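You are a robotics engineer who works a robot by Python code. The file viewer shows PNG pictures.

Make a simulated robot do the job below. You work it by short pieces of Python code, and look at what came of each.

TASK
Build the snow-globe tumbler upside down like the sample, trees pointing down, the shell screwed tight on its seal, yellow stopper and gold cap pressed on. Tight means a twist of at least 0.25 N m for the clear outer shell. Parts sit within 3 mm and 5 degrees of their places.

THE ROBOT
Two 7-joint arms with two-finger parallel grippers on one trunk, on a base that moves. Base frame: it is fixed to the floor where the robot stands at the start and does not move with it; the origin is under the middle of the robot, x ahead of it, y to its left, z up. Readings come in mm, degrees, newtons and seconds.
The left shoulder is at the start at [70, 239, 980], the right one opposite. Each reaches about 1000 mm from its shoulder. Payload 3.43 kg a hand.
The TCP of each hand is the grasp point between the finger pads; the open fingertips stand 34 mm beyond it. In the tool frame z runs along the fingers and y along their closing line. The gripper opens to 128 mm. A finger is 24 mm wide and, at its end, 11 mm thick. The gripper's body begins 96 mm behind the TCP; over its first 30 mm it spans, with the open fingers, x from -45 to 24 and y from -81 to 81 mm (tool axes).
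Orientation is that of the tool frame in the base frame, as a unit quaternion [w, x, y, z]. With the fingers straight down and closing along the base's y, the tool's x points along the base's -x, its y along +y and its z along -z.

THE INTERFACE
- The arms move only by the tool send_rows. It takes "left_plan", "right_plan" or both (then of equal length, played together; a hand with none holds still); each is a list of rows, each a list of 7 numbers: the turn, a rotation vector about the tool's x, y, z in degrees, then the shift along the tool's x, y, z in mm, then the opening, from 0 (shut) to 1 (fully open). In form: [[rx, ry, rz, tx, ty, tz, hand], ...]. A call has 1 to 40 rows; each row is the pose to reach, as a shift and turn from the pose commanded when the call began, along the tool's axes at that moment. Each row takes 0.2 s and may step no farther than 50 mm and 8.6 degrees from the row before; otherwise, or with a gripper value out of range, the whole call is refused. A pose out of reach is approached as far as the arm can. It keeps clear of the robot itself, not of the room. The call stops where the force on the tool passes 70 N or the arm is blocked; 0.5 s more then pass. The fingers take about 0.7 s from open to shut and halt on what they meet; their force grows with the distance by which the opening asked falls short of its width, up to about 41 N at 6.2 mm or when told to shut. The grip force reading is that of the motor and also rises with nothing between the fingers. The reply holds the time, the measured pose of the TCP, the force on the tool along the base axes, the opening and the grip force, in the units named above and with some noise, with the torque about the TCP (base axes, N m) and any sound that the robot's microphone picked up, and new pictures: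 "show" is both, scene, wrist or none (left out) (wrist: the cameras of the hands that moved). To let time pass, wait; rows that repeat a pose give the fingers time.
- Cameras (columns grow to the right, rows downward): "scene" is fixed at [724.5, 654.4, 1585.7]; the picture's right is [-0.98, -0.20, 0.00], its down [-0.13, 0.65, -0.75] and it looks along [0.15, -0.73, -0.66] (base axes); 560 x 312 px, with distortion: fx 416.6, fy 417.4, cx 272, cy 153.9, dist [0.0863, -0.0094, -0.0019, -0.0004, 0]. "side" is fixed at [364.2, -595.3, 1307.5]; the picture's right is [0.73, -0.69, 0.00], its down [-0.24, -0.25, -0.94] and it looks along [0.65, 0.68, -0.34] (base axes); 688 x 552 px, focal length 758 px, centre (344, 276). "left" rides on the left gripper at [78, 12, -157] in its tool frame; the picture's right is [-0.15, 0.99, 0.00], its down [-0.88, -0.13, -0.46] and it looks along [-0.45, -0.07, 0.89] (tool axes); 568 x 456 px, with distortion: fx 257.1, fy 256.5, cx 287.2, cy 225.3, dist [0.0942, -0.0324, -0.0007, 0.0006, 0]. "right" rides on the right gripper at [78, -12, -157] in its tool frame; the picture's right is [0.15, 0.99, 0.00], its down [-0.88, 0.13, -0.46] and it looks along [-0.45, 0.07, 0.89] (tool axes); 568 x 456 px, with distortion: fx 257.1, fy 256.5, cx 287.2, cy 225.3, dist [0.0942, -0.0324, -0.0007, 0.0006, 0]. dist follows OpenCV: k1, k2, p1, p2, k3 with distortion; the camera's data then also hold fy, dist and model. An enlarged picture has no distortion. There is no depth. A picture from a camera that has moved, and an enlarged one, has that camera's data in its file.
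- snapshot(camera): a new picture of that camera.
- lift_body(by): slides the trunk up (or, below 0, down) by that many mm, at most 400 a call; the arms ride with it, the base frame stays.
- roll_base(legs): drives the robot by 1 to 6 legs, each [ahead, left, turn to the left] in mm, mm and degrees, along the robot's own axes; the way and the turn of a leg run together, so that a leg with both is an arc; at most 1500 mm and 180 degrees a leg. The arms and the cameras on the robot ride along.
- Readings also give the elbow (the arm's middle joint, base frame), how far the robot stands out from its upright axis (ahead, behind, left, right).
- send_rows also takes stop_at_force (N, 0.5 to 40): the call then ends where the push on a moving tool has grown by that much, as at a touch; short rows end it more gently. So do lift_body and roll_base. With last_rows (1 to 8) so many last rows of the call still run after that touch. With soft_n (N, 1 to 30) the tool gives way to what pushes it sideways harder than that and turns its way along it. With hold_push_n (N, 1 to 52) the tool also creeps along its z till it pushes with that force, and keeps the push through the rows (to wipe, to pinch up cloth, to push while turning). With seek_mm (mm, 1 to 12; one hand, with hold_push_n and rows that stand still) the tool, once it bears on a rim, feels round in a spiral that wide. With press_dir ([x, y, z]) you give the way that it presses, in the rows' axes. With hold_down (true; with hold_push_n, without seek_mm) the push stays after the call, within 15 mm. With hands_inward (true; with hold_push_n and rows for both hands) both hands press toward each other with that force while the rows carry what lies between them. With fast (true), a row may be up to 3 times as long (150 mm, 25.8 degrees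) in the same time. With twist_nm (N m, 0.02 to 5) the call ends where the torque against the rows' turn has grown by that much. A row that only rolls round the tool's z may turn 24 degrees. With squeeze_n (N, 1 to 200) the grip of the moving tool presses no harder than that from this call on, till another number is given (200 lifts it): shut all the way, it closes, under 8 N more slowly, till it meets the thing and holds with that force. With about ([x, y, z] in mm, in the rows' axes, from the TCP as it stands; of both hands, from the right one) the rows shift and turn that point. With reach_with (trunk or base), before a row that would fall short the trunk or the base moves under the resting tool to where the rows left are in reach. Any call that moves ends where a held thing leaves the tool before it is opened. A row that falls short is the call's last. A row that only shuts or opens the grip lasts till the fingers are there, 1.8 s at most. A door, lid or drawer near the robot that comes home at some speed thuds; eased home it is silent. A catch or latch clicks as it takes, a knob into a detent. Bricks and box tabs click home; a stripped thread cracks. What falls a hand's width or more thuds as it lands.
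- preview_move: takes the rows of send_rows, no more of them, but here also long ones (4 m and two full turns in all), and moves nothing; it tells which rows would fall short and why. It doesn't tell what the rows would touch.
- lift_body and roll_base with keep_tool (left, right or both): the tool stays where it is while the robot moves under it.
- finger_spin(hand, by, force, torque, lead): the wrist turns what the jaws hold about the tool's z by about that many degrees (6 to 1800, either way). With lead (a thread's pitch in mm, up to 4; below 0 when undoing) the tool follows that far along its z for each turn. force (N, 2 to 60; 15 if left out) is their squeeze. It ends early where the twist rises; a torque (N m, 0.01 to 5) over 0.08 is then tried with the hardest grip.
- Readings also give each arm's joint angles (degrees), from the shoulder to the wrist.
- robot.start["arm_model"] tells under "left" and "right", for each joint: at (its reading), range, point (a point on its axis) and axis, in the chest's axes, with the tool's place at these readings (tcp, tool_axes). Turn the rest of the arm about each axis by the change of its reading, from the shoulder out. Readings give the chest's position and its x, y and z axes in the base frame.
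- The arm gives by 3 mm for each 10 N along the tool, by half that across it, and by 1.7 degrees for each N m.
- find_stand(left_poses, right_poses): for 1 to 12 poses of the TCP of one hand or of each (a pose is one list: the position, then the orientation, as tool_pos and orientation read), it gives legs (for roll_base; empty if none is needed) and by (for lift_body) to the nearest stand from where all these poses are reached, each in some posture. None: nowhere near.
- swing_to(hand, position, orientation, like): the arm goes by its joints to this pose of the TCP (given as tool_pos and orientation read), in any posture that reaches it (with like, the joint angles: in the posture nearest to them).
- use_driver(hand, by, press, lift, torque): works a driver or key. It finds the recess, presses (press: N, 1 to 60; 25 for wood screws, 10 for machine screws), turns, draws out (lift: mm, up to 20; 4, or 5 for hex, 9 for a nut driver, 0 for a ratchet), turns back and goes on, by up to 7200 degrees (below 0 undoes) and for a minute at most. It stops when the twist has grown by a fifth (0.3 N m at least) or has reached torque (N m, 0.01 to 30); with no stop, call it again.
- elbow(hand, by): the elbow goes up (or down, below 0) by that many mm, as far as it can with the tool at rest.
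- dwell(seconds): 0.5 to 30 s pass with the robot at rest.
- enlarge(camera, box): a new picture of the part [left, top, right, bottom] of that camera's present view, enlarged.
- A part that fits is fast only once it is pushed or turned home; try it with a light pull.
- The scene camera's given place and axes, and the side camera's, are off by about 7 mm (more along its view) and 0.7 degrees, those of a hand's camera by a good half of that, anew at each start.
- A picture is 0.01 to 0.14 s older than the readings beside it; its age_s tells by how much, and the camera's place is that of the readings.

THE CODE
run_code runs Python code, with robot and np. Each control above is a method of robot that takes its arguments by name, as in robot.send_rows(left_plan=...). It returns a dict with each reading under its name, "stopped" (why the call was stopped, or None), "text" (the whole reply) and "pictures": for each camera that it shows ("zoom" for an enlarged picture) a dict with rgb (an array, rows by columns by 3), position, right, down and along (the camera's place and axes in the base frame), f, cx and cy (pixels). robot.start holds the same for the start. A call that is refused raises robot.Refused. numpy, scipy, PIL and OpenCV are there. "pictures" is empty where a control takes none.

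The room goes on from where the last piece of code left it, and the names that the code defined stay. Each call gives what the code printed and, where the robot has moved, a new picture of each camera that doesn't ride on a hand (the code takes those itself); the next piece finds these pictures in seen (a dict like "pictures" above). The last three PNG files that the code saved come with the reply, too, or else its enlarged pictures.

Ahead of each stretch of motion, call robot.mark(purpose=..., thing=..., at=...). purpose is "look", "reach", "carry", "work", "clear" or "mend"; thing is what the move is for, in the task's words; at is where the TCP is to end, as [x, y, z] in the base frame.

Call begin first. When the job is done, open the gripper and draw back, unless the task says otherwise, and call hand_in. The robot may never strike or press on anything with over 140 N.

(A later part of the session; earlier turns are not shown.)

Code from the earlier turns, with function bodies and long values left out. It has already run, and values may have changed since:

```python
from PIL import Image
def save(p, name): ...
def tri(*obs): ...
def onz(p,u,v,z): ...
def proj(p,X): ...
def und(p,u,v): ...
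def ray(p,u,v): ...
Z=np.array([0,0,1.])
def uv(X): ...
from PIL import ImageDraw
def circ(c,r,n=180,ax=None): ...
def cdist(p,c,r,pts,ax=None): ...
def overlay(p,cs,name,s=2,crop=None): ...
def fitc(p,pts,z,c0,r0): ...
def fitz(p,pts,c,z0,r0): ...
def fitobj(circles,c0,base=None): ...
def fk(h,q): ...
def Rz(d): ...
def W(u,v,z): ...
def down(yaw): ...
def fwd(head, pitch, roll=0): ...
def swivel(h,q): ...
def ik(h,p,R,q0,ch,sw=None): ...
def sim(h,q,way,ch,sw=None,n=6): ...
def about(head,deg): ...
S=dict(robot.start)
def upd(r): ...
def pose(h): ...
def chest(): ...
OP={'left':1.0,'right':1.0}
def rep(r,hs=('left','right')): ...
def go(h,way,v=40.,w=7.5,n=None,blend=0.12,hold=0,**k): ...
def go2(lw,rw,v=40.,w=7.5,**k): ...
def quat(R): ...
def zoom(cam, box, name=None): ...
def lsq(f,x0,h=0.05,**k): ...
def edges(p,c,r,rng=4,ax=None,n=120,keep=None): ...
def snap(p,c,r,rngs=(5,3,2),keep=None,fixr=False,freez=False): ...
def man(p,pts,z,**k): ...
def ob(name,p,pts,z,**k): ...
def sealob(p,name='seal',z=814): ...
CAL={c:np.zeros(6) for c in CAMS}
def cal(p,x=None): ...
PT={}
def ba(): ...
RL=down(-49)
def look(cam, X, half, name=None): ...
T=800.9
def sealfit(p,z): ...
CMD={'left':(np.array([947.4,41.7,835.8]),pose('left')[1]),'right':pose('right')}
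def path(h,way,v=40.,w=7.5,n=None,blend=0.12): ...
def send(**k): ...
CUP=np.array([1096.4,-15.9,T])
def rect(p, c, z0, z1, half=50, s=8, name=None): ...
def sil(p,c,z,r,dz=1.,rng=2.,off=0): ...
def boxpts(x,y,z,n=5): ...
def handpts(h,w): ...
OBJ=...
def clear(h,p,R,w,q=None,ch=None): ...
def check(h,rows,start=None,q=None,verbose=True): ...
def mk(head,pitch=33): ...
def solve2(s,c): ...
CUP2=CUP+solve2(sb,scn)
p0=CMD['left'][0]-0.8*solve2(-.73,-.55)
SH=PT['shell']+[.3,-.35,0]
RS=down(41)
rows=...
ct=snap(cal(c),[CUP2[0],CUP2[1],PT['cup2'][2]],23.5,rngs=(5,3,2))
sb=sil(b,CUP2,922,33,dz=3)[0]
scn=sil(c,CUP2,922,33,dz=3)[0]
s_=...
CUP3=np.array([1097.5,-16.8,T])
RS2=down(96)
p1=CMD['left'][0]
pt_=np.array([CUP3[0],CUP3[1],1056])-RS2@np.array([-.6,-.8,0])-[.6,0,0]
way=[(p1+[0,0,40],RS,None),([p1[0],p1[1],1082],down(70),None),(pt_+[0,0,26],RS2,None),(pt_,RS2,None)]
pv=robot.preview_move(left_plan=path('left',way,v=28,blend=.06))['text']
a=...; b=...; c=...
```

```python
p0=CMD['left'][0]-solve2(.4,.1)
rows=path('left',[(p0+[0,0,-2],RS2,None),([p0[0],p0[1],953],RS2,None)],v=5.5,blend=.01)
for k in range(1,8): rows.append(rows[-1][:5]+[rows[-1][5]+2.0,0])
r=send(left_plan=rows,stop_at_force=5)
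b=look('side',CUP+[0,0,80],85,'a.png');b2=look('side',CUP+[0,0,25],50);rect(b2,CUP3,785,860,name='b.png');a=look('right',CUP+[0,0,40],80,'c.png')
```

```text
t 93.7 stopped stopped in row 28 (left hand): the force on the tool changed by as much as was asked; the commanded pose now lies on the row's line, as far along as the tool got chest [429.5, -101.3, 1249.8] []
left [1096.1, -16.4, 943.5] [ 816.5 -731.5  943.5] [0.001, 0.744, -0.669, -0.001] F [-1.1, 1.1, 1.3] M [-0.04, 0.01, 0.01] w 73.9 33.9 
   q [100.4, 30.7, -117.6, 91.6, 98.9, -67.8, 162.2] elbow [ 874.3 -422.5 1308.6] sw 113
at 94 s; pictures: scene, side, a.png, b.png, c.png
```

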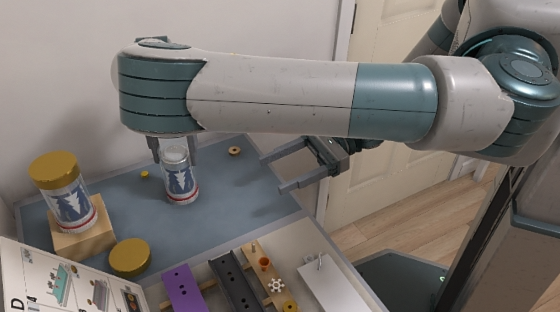

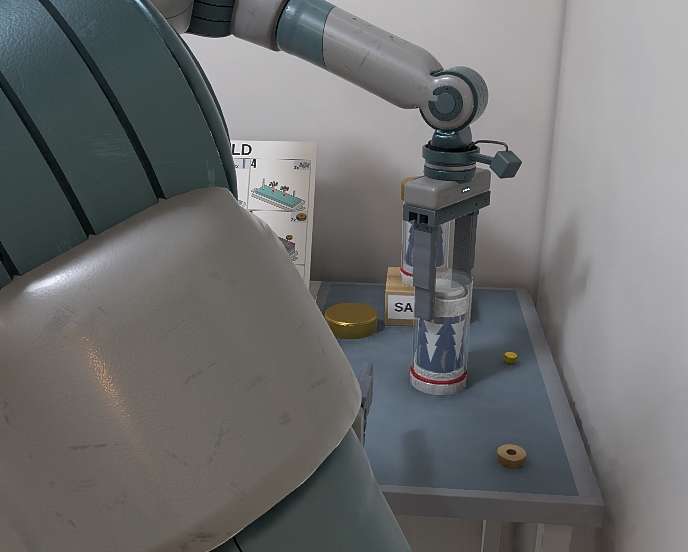

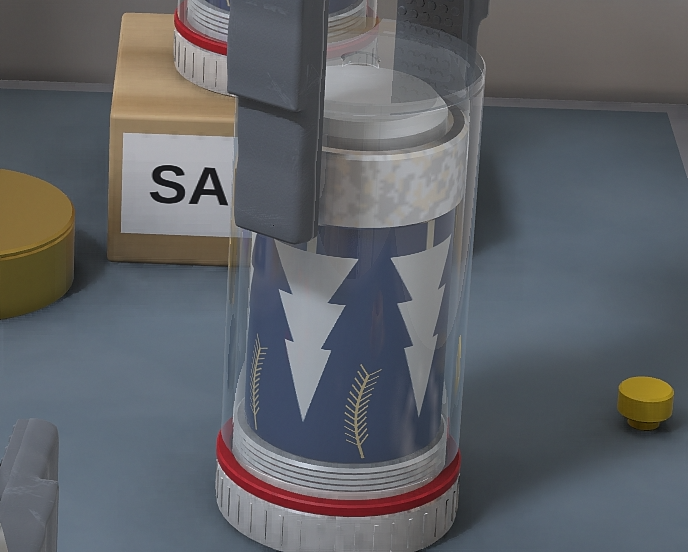

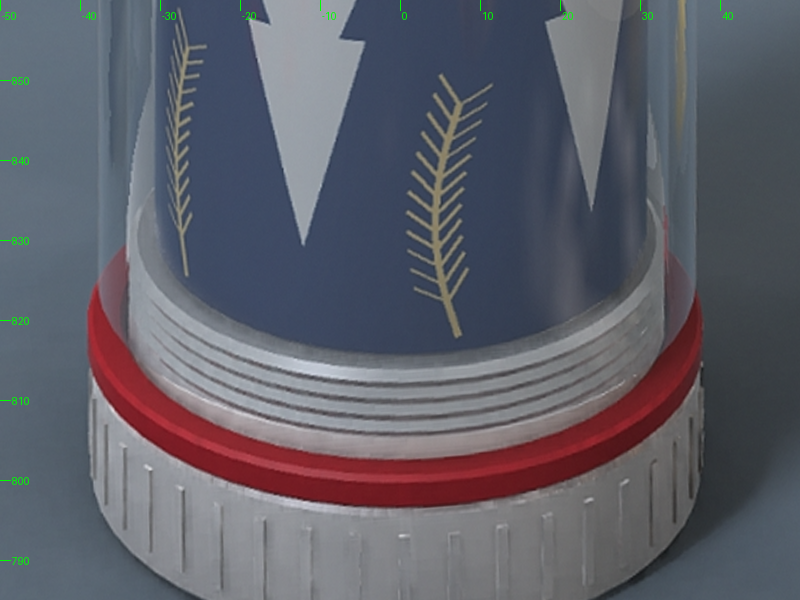

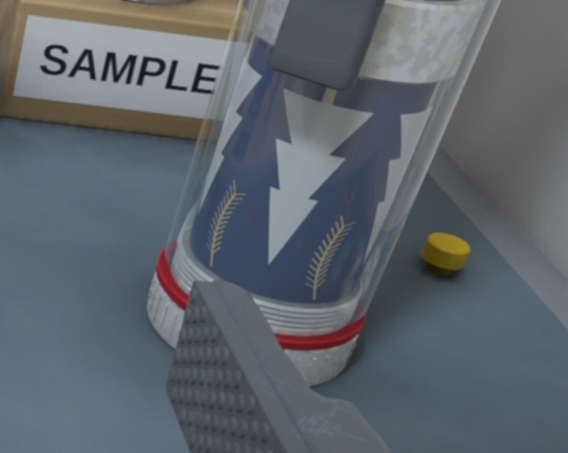

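```python
CMD['left']=(np.array([p0[0],p0[1],943.8]),RS2)
CUP4=np.array([1097.0,-16.2,T]);OBJ['cup']=(CUP4,37.3,T+153);OBJ['collar']=(CUP4,38.5,T+19)
hd=10;Rc=fwd(hd,25);hv=np.array([np.cos(np.radians(hd)),np.sin(np.radians(hd)),0]);lv=np.cross(Z,hv)
pc=CUP4-19.7*hv+[0,0,27.2]+1.5*lv
rw=[(pc-105*hv+[0,0,45],Rc,100/128),(pc-55*hv+[0,0,16],Rc,None)]
rows=path('right',rw,v=30,w=6);check('right',rows);check('right',path('right',rw+[(pc,Rc,None)]));pv=robot.preview_move(right_plan=path('right',rw+[(pc,Rc,None)]))['text'];print(pv)
if pv.startswith('every'):
    robot.mark(purpose='reach',thing="tumbler's ribbed collar",at=list(pc))
    r=send(right_plan=rows)
    a=look('right',CUP+[0,0,30],80,'a.png');b=look('side',CUP-30*hv+[0,0,40],85,'b.png');c=look('scene',CUP-30*hv+[0,0,20],75,'c.png')
```

```text
{'cup': 25, 'collar': 29, 'table': 18, 'wall': 79, 'mold': 26} q [ 26.   1. -67. 100. 153.  68.  56.] err 0.0 sw 29 el [ 261.8 -697.7  869. ]
{'cup': 11, 'collar': 10, 'stopper': 82, 'table': 2, 'wall': 80, 'mold': 26} q [ 30.  -2. -65.  88. 154.  61.  58.] err 0.0 sw 31 el [ 295.3 -703.2  885.5]
every row is in reach
t 96.2 stopped None chest [429.3, -100.7, 1250.0] []
right [1022.6, -29.4, 846.2] [ 752.5 -693.1  846.2] [-0.048, 0.84, 0.075, 0.536] F [-0.3, 0.7, -0.3] M [-0.02, 0.0, 0.01] w 100.8 0.1 
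   q [25.6, 1.1, -67.2, 100.7, 152.7, 68.3, 56.0] elbow [ 257.6 -697.5  868.2] sw 29
   meas-cmd [-0.57 -1.71  2.1 ] [ 0.03 -0.08  0.21]
at 96 s; pictures: scene, side, a.png, b.png, c.png
```

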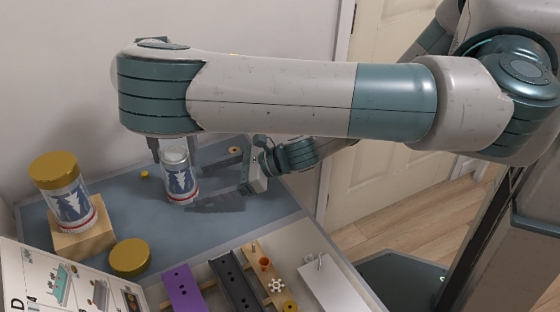

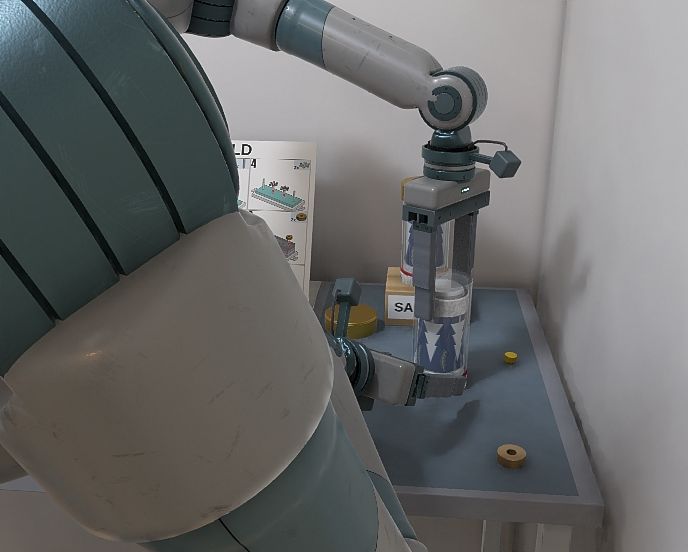

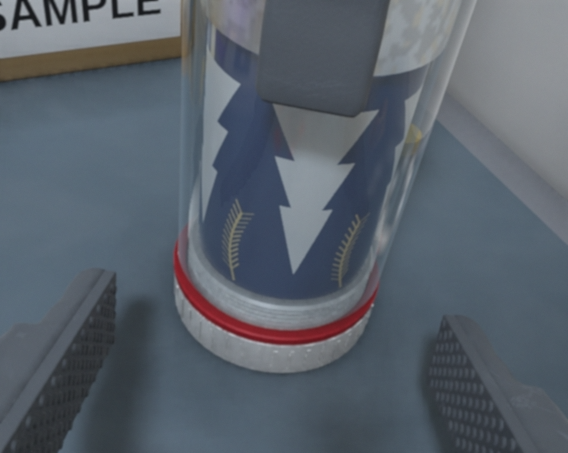

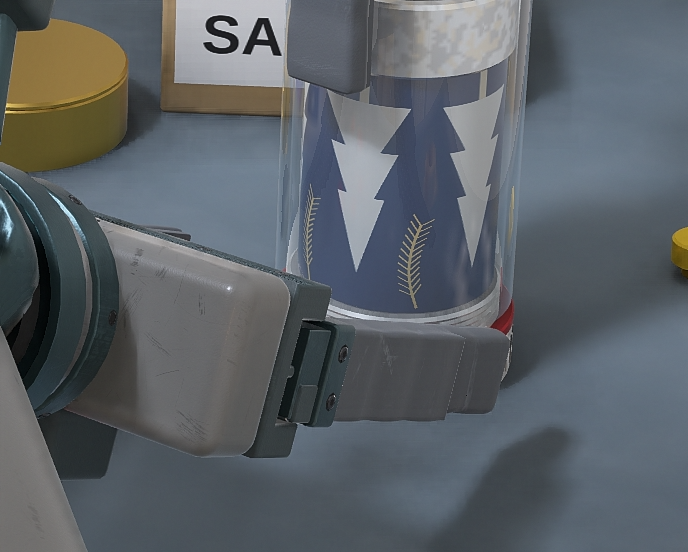

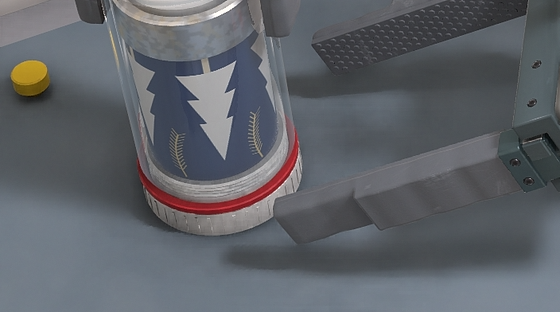

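```python
def tips(h,p,name,s=2,crop=None):
    tp,tR=pose(h);w=S[h+'_grip_width']/2+.75;im=Image.fromarray(p['rgb']).resize((p['rgb'].shape[1]*s,p['rgb'].shape[0]*s),Image.BICUBIC);d=ImageDraw.Draw(im)
    for b_ in(1,-1):
        X=[tp+tR@np.array([a_*11.7,b_*(w+t_),z_]) for a_,t_,z_ in((1,0,10),(1,0,34),(-1,0,34),(-1,0,10))];q=proj(cal(p),np.array(X));print(p['cam'],b_,q[1],q[2]);d.line([tuple(x) for x in q*s],fill=(0,255,0))
    if crop: im=im.crop([c*s for c in crop])
    im.save(name)
tips('right',a,'a.png');tips('right',b,'b.png',3,(330,230,600,450));tips('right',c,'c.png',3,(200,0,480,280))
print(sealfit(a,T+16.7))
```

```text
right 1 [451.25 301.74] [431.74 370.02]
right -1 [110.24 254.46] [107.55 327.28]
side 1 [479.18 331.68] [459.33 408.13]
side -1 [188.21 239.14] [169.47 311.37]
scene 1 [310.08  49.27] [334.41  80.43]
scene -1 [275.   203.12] [301.69 234.53]
[1091.13  -16.89   35.41]
at 96 s; pictures: a.png, b.png, c.png
```

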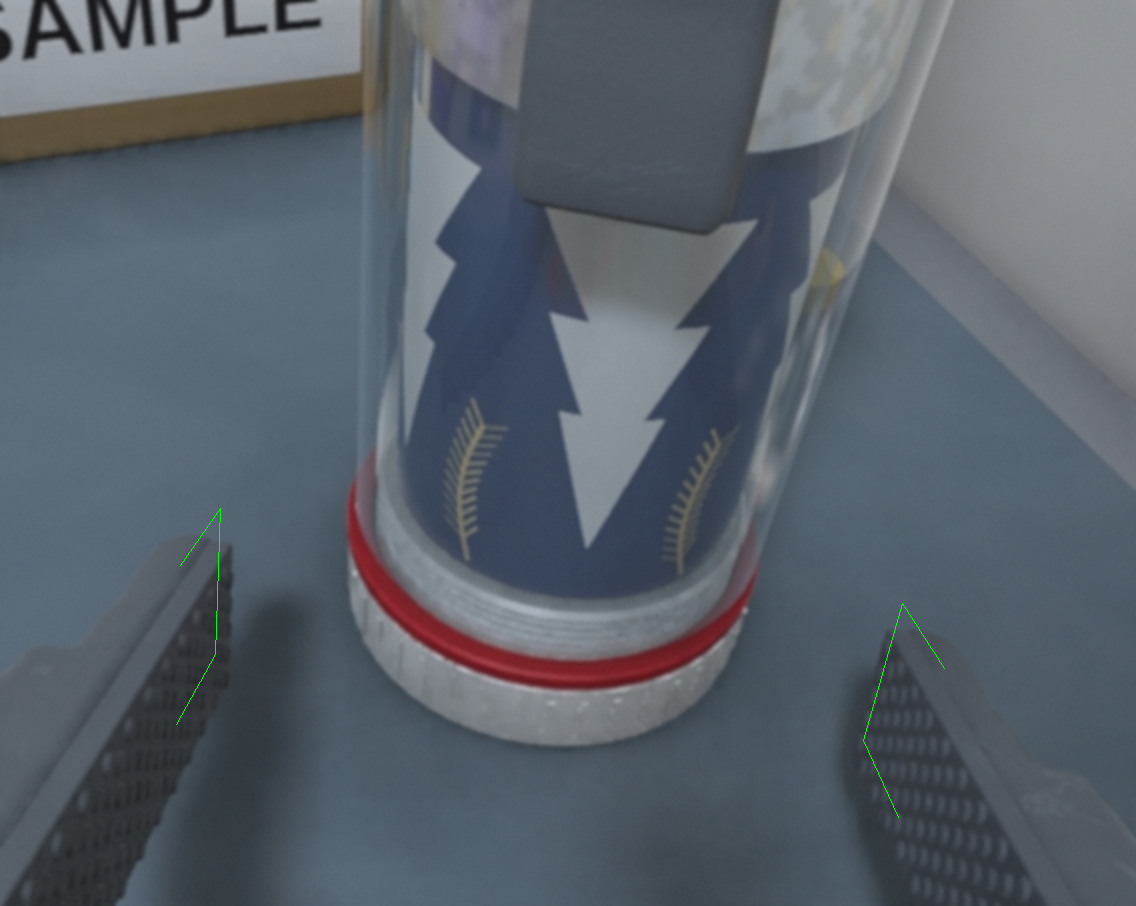

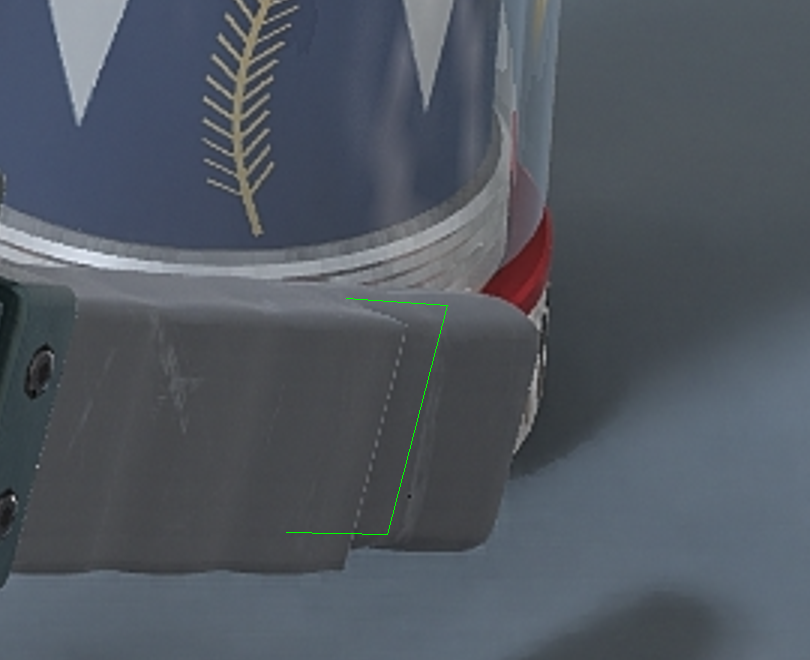

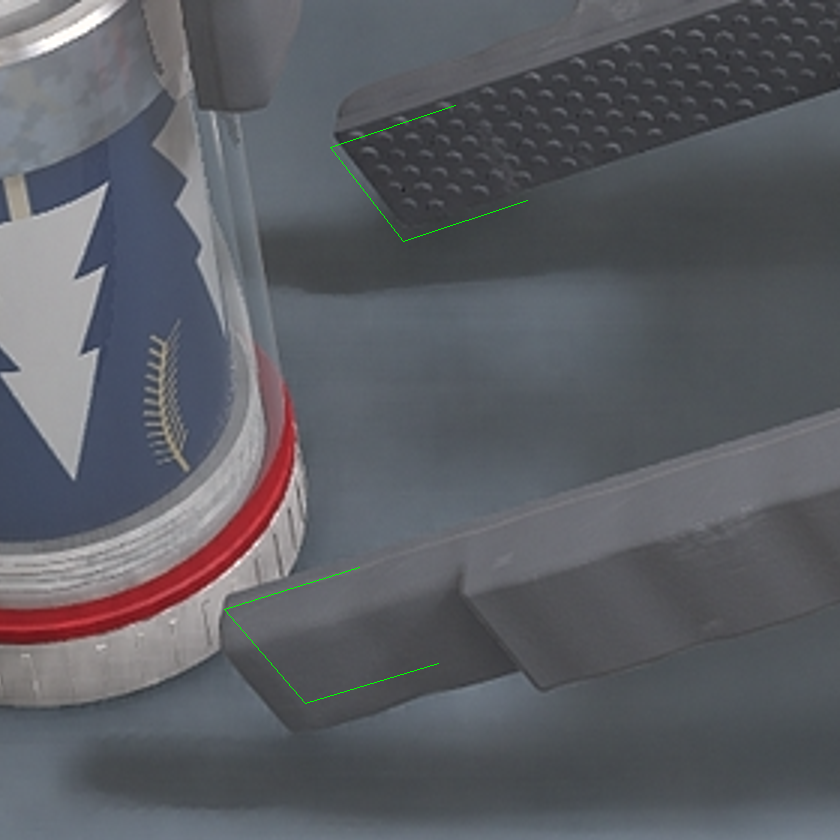

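```python
tp,tR=pose('right');w=S['right_grip_width']/2+.75
obs=[((1,-1),(115.5,272.5)),((-1,-1),(114,343)),((1,1),(444,316)),((-1,1),(428,383))]
x0=CAL['right'].copy()
s=lsq(lambda x:np.concatenate([(proj(cal(a,x),tp+tR@np.array([k[0]*11.7,k[1]*w,34]))[0]-q) for k,q in obs]+[(x-x0)/np.array([.25,.25,.25,3,3,4])]),x0,h=1e-3);print(s.x,s.fun);CAL['right']=s.x
def lat(a):
    o=[sil(a,CUP4,z,r_,dz=2,rng=4)[0] for z,r_ in((T+30,39.0),(T+50,39.0),(T+70,39.0))];return o
lat(a);print(sealfit(a,T+16.7),'tcp lateral',(tp-CUP4)@lv);rect(a,CUP4,770,900,name='a.png');
```

```text
[ 0.17 -0.37  0.26 -1.73 -3.72 -6.02] [ 0.36  0.3  -0.8  -0.61  1.35  0.81 -0.97 -0.69  0.58 -0.21  0.79  0.05 -1.22 -1.75]
right z 830.9 mid 1.15 dia 72.35 grad 103 39 e [ 0.1  -0.99]
right z 850.9 mid -1.58 dia 73.90 grad 23 99 e [ 0.1  -0.99]
right z 870.9 mid -1.63 dia 73.90 grad 25 71 e [ 0.1  -0.99]
[1098.67  -15.21   37.14] tcp lateral -0.08003792134153219
at 96 s; pictures: a.png
```

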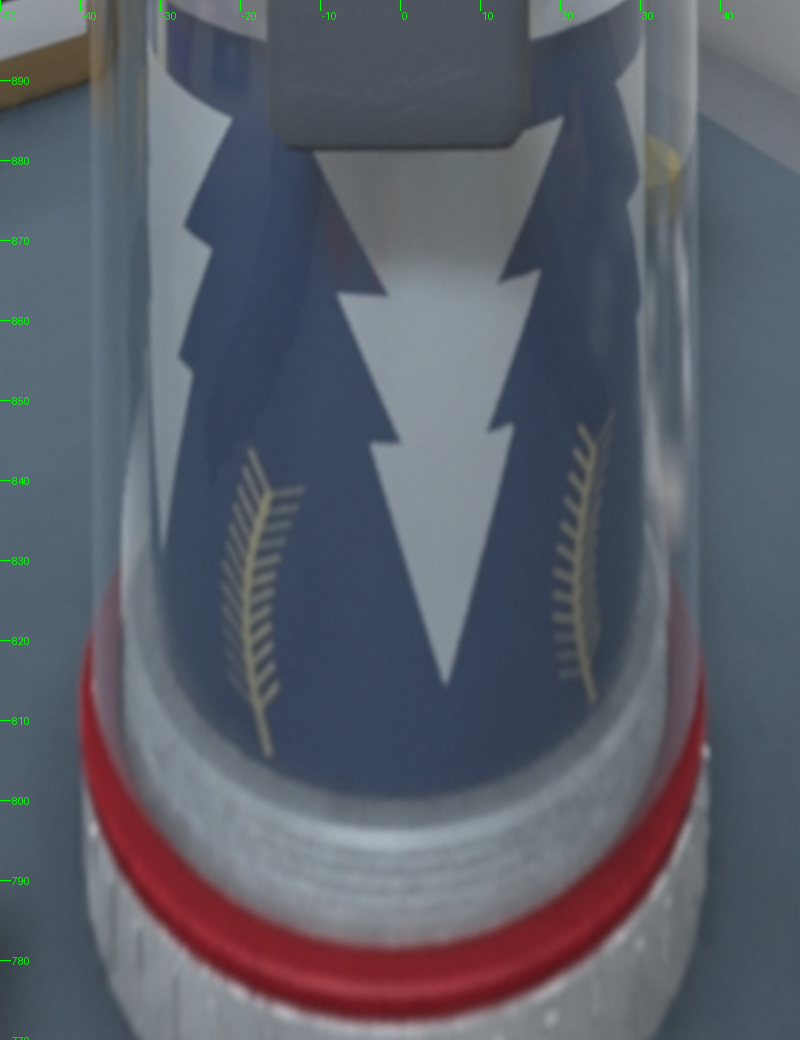

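```python
pc2=pc+0.8*lv+[0,0,-1.0]
r=go('right',[(pc2-12*hv+[0,0,5],Rc,None),(pc2,Rc,88/128)],v=12,stop_at_force=5)
a=look('right',CUP+[0,0,30],70,'a.png');b=look('side',CUP+[0,0,20],60,'b.png');c=look('scene',CUP-10*hv+[0,0,10],60,'c.png')
print(sealfit(a,T+16.7),pose('right')[0]+19.7*hv)
```

```text
t 99.1 stopped None chest [429.3, -100.3, 1249.9] []
right [1076.0, -19.7, 829.7] [ 799.1 -720.8  829.7] [-0.046, 0.84, 0.075, 0.535] F [-0.3, 0.3, 0.0] M [-0.04, 0.02, 0.0] w 89.8 0.0 
   q [29.5, -1.9, -65.5, 89.5, 154.4, 61.7, 57.8] elbow [ 294.  -703.6  885.7] sw 31
   meas-cmd [-1.2  -2.34  2.6 ] [-0.17 -0.    0.1 ]
[1100.11  -16.37   38.73] [1095.4   -16.28  829.7 ]
at 99 s; pictures: scene, side, a.png, b.png, c.png
```

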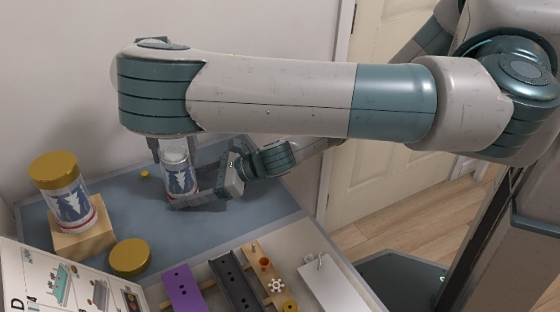

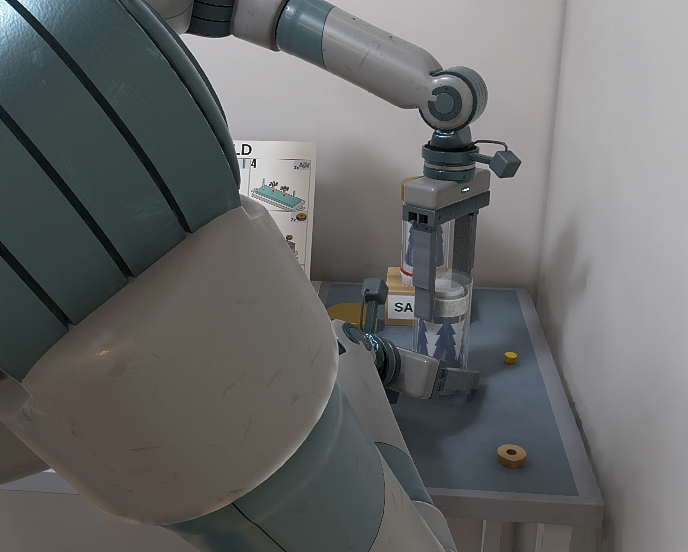

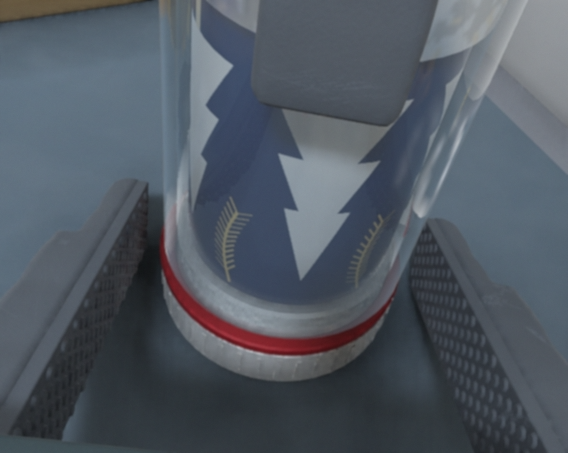

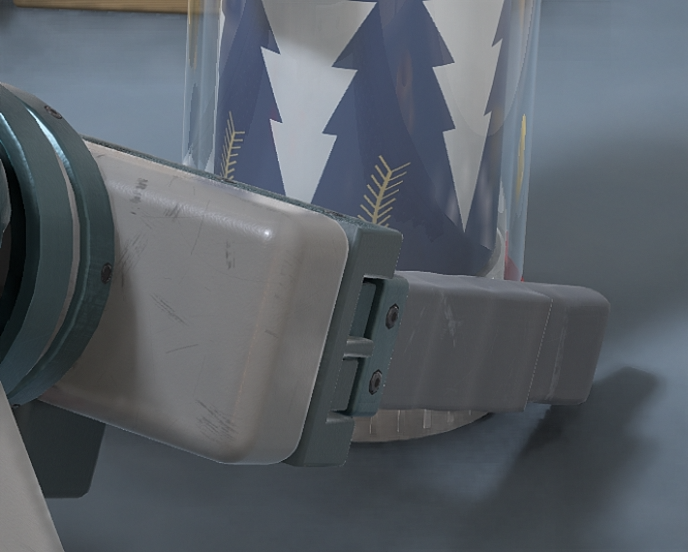

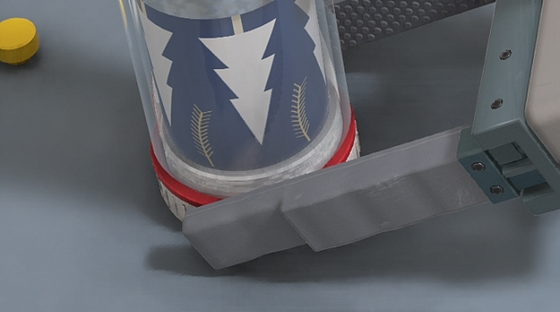

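```python
r=send(right_plan=[[0,0,0,0,0,0,0]],squeeze_n=22);rep(r,['left'])
a0=look('right',CUP+[0,0,30],70,'c.png')
if 73<S['right_grip_width']<78:
    robot.mark(purpose='work',thing='clear outer shell',at=[1096.1,-16.4,938.5])
    ang=[4,12]+list(range(24,169,12))
    r=send(left_plan=[[0,0,t,0,0,0,0] for t in ang],hold_push_n=7,twist_nm=0.4);rep(r,['right']);print(r['text'][-600:])
    a=look('right',CUP+[0,0,30],70,'a.png');b=look('side',CUP+[0,0,80],85,'b.png')
```

```text
t 100.1 stopped None chest [429.3, -100.4, 1249.9] []
right [1076.3, -19.7, 829.3] [ 799.4 -721.   829.3] [-0.046, 0.84, 0.076, 0.535] F [0.2, -0.3, -0.2] M [-0.04, 0.0, 0.0] w 75.9 19.1 
   q [29.4, -2.0, -65.4, 89.4, 154.3, 61.5, 57.8] elbow [ 289.3 -701.2  884.5] sw 31
   meas-cmd [-0.9  -2.34  2.2 ] [-0.23 -0.01  0.19]
t 100.1 stopped None chest [429.3, -100.4, 1249.9] []
left [1096.2, -16.0, 943.4] [ 816.8 -731.2  943.4] [0.002, 0.744, -0.669, 0.0] F [-0.6, -0.2, 0.3] M [-0.14, -0.05, -0.01] w 73.9 33.9 
   q [100.5, 30.8, -117.5, 91.9, 98.8, -67.7, 162.3] elbow [ 875.7 -417.8 1304.3] sw 113
t 103.7 stopped None chest [429.1, -100.1, 1249.9] []
left [1096.3, -17.1, 941.7] [ 816.2 -732.1  941.7] [-0.001, 0.586, 0.81, 0.002] F [1.1, 2.3, 5.3] M [0.03, 0.01, 0.05] w 73.9 33.8 
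   q [93.0, 33.0, -105.5, 91.6, 91.9, -76.3, -4.7] elbow [ 882.4 -405.8 1261.9] sw 102
t 103.7 stopped None chest [429.1, -100.1, 1249.9] []
right [1076.5, -20.1, 829.6] [ 799.3 -721.4  829.6] [-0.046, 0.84, 0.075, 0.535] F [-0.5, -0.5, 0.5] M [-0.01, -0.02, -0.04] w 75.7 19.1 
   q [29.5, -2.0, -65.4, 89.4, 154.4, 61.6, 57.8] elbow [ 292.  -702.4  885.1] sw 31
0.1, 829.6]
right_orientation: [-0.046, 0.84, 0.075, 0.535]
right_force: [-0.5, -0.5, 0.5]
right_torque: [-0.01, -0.02, -0.04]
right_grip_width: 75.7
right_finger_force: 19.1
right_joint angles: [29.5, -2.0, -65.4, 89.4, 154.4, 61.6, 57.8]
right_elbow: [681.2, -338.5, 885.1]
left joints allow a turn about the tool's z of: [160.0, -180.0]
trunk travel left (down, up): [-730.0, 210.0]
robot x, y, heading: [422.6, -102.1, -8.8]
stands out: [720.0, 299.0, 529.0, 304.0]
chest position: [429.1, -100.1, 1249.9]
chest axes: [[0.9878, -0.1554, -0.0037], [0.1554, 0.9879, -0.0013], [0.0039, 0.0008, 1.0]]
at 104 s; pictures: scene, side, c.png, a.png, b.png
```

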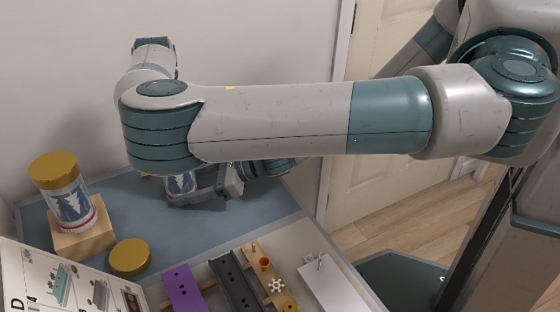

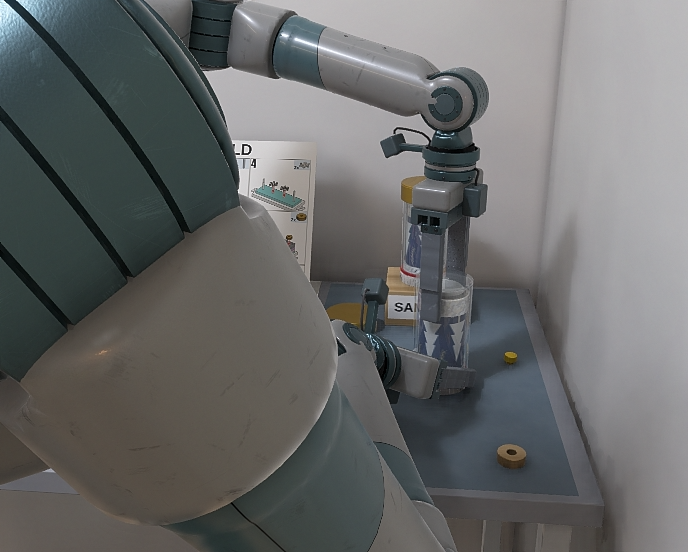

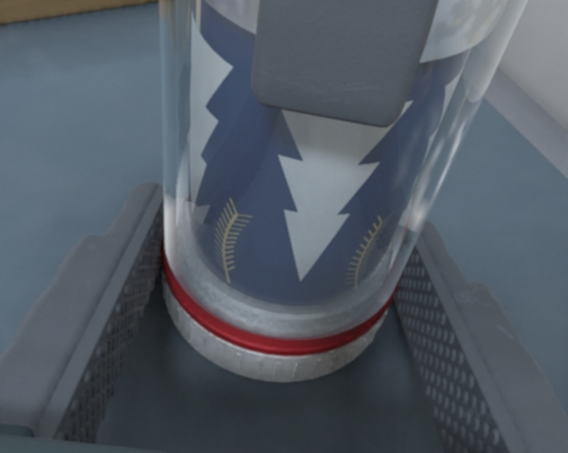

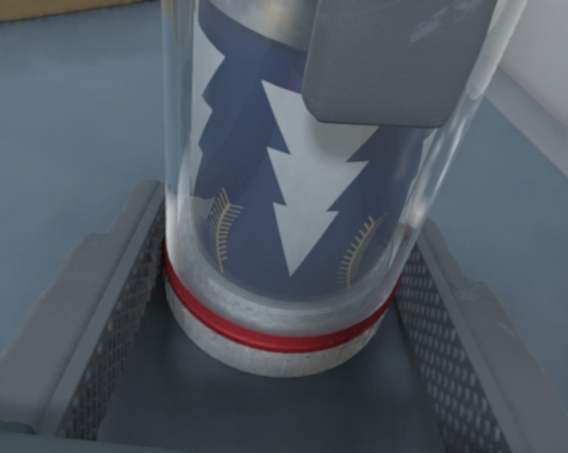

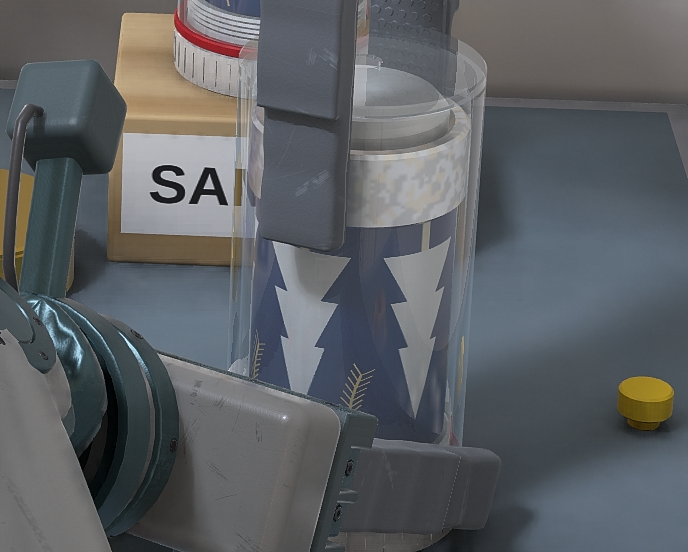

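```python
ang=[4,12]+list(range(24,145,12))+[150]
r=send(left_plan=[[0,0,t,0,0,0,0] for t in ang],hold_push_n=7,twist_nm=0.35);rep(r,['right'])
a=look('right',CUP+[0,0,30],70,'a.png');b=look('side',CUP+[0,0,80],85,'b.png');c=look('left',CUP+[0,0,100],60,'c.png')
```

```text
t 107.1 stopped None chest [429.1, -100.5, 1249.9] []
left [1098.3, -16.3, 942.0] [ 818.2 -732.9  942. ] [0.001, 0.935, -0.356, 0.002] F [0.5, -0.1, 3.8] M [0.04, 0.05, 0.04] w 73.9 33.3 
   q [89.2, 33.9, -99.5, 91.8, 88.6, -79.8, -154.6] elbow [ 887.  -403.3 1240.7] sw 97
t 107.1 stopped None chest [429.1, -100.5, 1249.9] []
right [1076.4, -20.2, 829.6] [ 799.1 -721.4  829.6] [-0.046, 0.84, 0.075, 0.535] F [-0.5, -1.3, -0.1] M [0.01, 0.03, -0.05] w 75.7 19.1 
   q [29.4, -2.0, -65.4, 89.4, 154.4, 61.6, 57.8] elbow [ 292.1 -702.7  883.9] sw 31
at 107 s; pictures: scene, side, a.png, b.png, c.png
```

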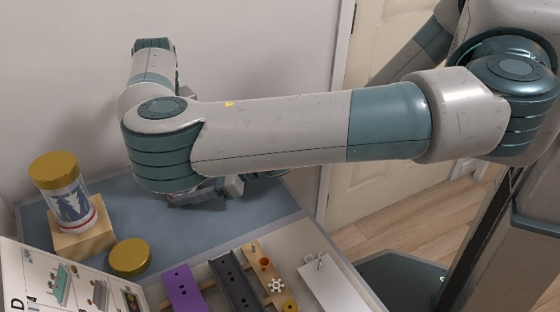

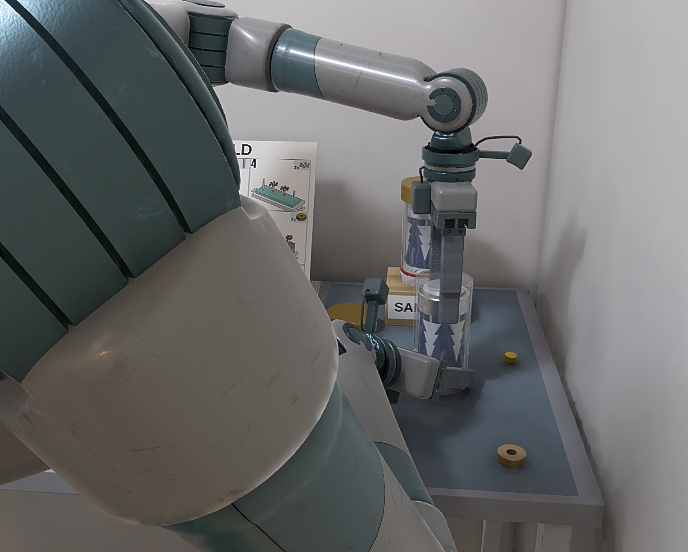

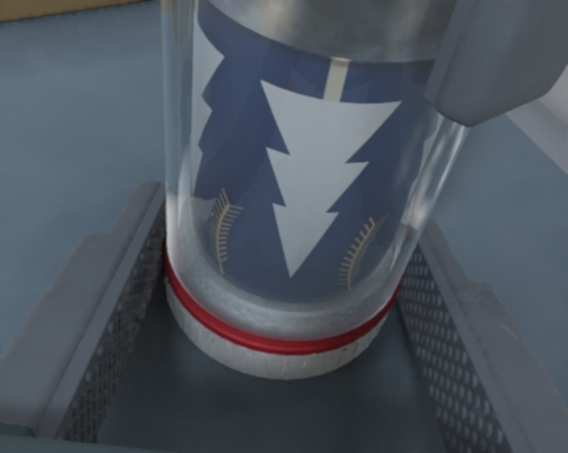

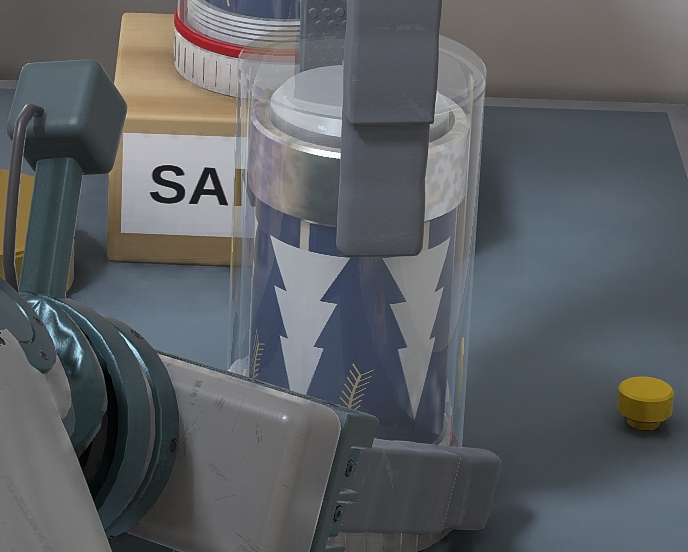

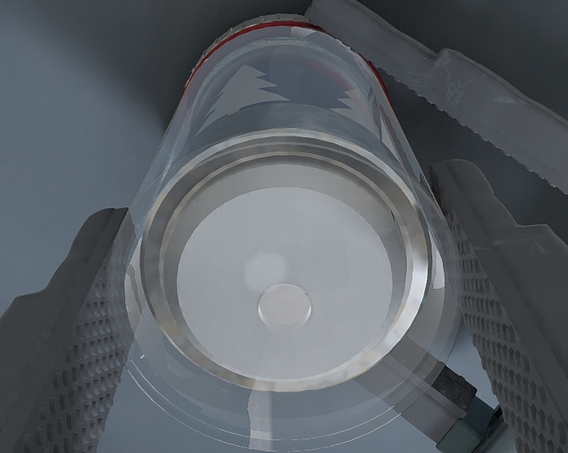

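```python
b=look('side',CUP+[0,0,140],45);rect(b,CUP4,905,975,name='a.png',s=10)
a=look('right',CUP4-36*hv+[0,0,20],30,'b.png')
b2=look('side',CUP4+[0,0,20],50);rect(b2,CUP4,785,860,name='c.png',s=10)
print(r['text'])
```

```text
clock: 107.1
left_tool_pos: [1098.3, -16.3, 942.0]
left_orientation: [0.001, 0.935, -0.356, 0.002]
left_force: [0.5, -0.1, 3.8]
left_torque: [0.04, 0.05, 0.04]
left_grip_width: 73.9
left_finger_force: 33.3
left_joint angles: [89.2, 33.9, -99.5, 91.8, 88.6, -79.8, -154.6]
left_elbow: [934.0, 277.6, 1240.7]
right_tool_pos: [1076.4, -20.2, 829.6]
right_orientation: [-0.046, 0.84, 0.075, 0.535]
right_force: [-0.5, -1.3, -0.1]
right_torque: [0.01, 0.03, -0.05]
right_grip_width: 75.7
right_finger_force: 19.1
right_joint angles: [29.4, -2.0, -65.4, 89.4, 154.4, 61.6, 57.8]
right_elbow: [681.5, -338.7, 883.9]
left joints allow a turn about the tool's z of: [10.0, -320.0]
trunk travel left (down, up): [-730.0, 210.0]
robot x, y, heading: [422.5, -102.2, -8.8]
stands out: [733.0, 299.0, 531.0, 305.0]
chest position: [429.1, -100.5, 1249.9]
chest axes: [[0.9878, -0.1554, -0.0039], [0.1554, 0.9878, -0.001], [0.004, 0.0004, 1.0]]
at 107 s; pictures: a.png, b.png, c.png
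```

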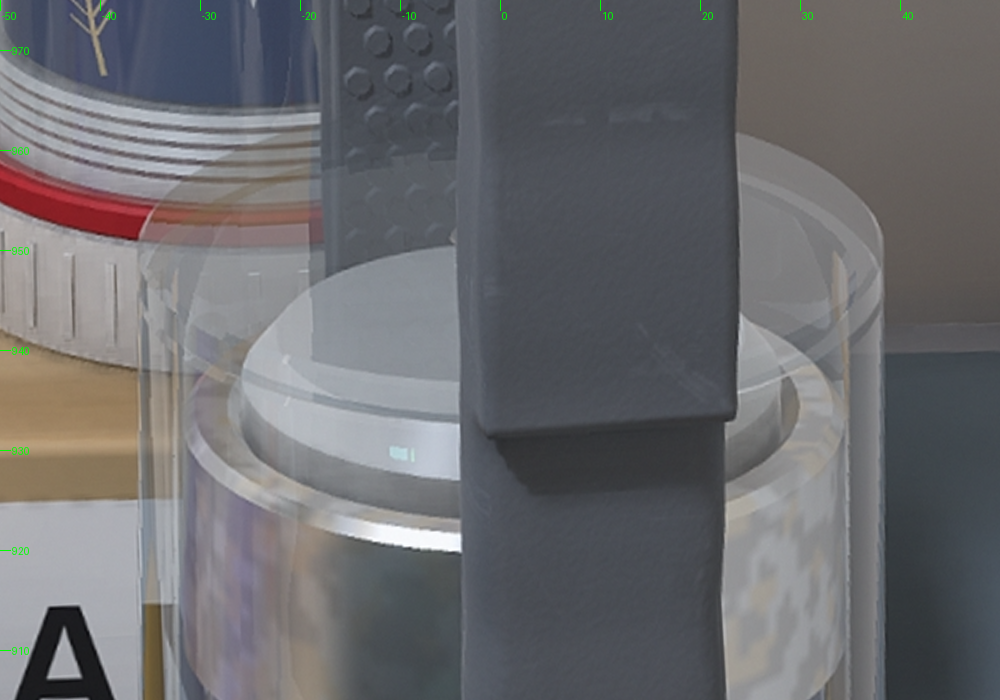

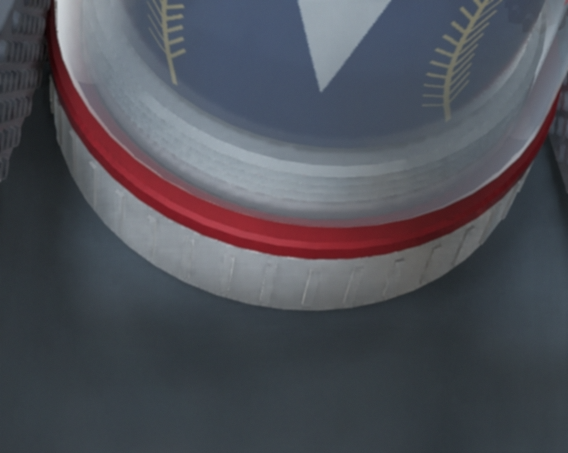

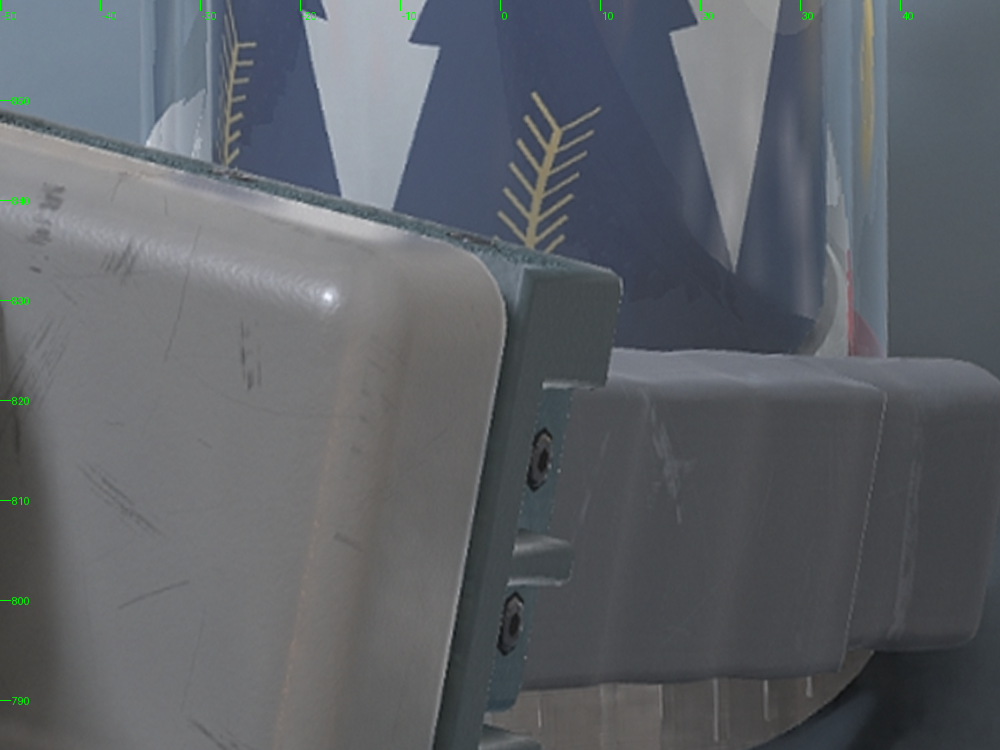

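```python
o=85/128
ang=[8,24]+list(range(46,245,22))+[262,270]
rows=[[0,0,0,0,0,0,o]]+[[0,0,-t,0,0,0,o] for t in ang]+[[0,0,-270,0,0,0,0]]
r=send(left_plan=rows)
ang=[3,9]+list(range(17,266,8))
r=send(left_plan=[[0,0,t,0,0,0,0] for t in ang],hold_push_n=7,twist_nm=0.36);rep(r,['right']);print(r['text'][:400])
b=look('side',CUP+[0,0,140],45);rect(b,CUP4,905,975,name='a.png',s=10)
a=look('right',CUP4-36*hv+[0,0,20],30,'b.png');c=look('side',CUP+[0,0,80],85,'c.png')
```

```text
t 111.6 stopped None chest [429.4, -100.2, 1250.2] []
left [1096.4, -16.8, 938.1] [ 816.4 -732.   938.1] [0.0, -0.408, 0.913, 0.002] F [0.4, 0.6, 0.8] M [0.06, 0.04, -0.02] w 74.0 20.9 
   q [86.7, 34.1, -96.0, 91.8, 86.8, -82.2, 115.1] elbow [ 886.1 -400.5 1223.3] sw 94
   meas-cmd [-1.9 -0.5 -3.9] [ 0.4   0.27 -0.15]
t 119.0 stopped None chest [428.9, -100.1, 1250.7] []
left [1096.8, -17.7, 937.7] [ 816.2 -732.9  937.7] [0.002, 0.949, -0.315, 0.0] F [1.8, -0.3, 8.6] M [0.06, 0.06, 0.06] w 74.0 33.2 
   q [84.8, 34.2, -93.4, 91.5, 85.4, -83.6, -150.0] elbow [ 886.2 -399.1 1213.9] sw 92
t 119.0 stopped None chest [428.9, -100.1, 1250.7] []
right [1076.0, -20.1, 828.2] [ 798.9 -721.1  828.2] [-0.046, 0.84, 0.075, 0.535] F [-0.9, -2.2, 1.1] M [0.01, 0.0, -0.06] w 75.7 19.8 
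   q [29.4, -2.0, -65.4, 89.3, 154.3, 61.5, 57.8] elbow [ 289.8 -704.6  884. ] sw 31
clock: 119.0
left_tool_pos: [1096.8, -17.7, 937.7]
left_orientation: [0.002, 0.949, -0.315, 0.0]
left_force: [1.8, -0.3, 8.6]
left_torque: [0.06, 0.06, 0.06]
left_grip_width: 74.0
left_finger_force: 33.2
left_joint angles: [84.8, 34.2, -93.4, 91.5, 85.4, -83.6, -150.0]
left_elbow: [930.6, 280.2, 1213.9]
right_tool_pos: [1076.0, -20.1, 828.2]
right_orientation: [-0.046, 0.84, 0.075, 0.535]
right_fo
at 119 s; pictures: scene, side, a.png, b.png, c.png
```

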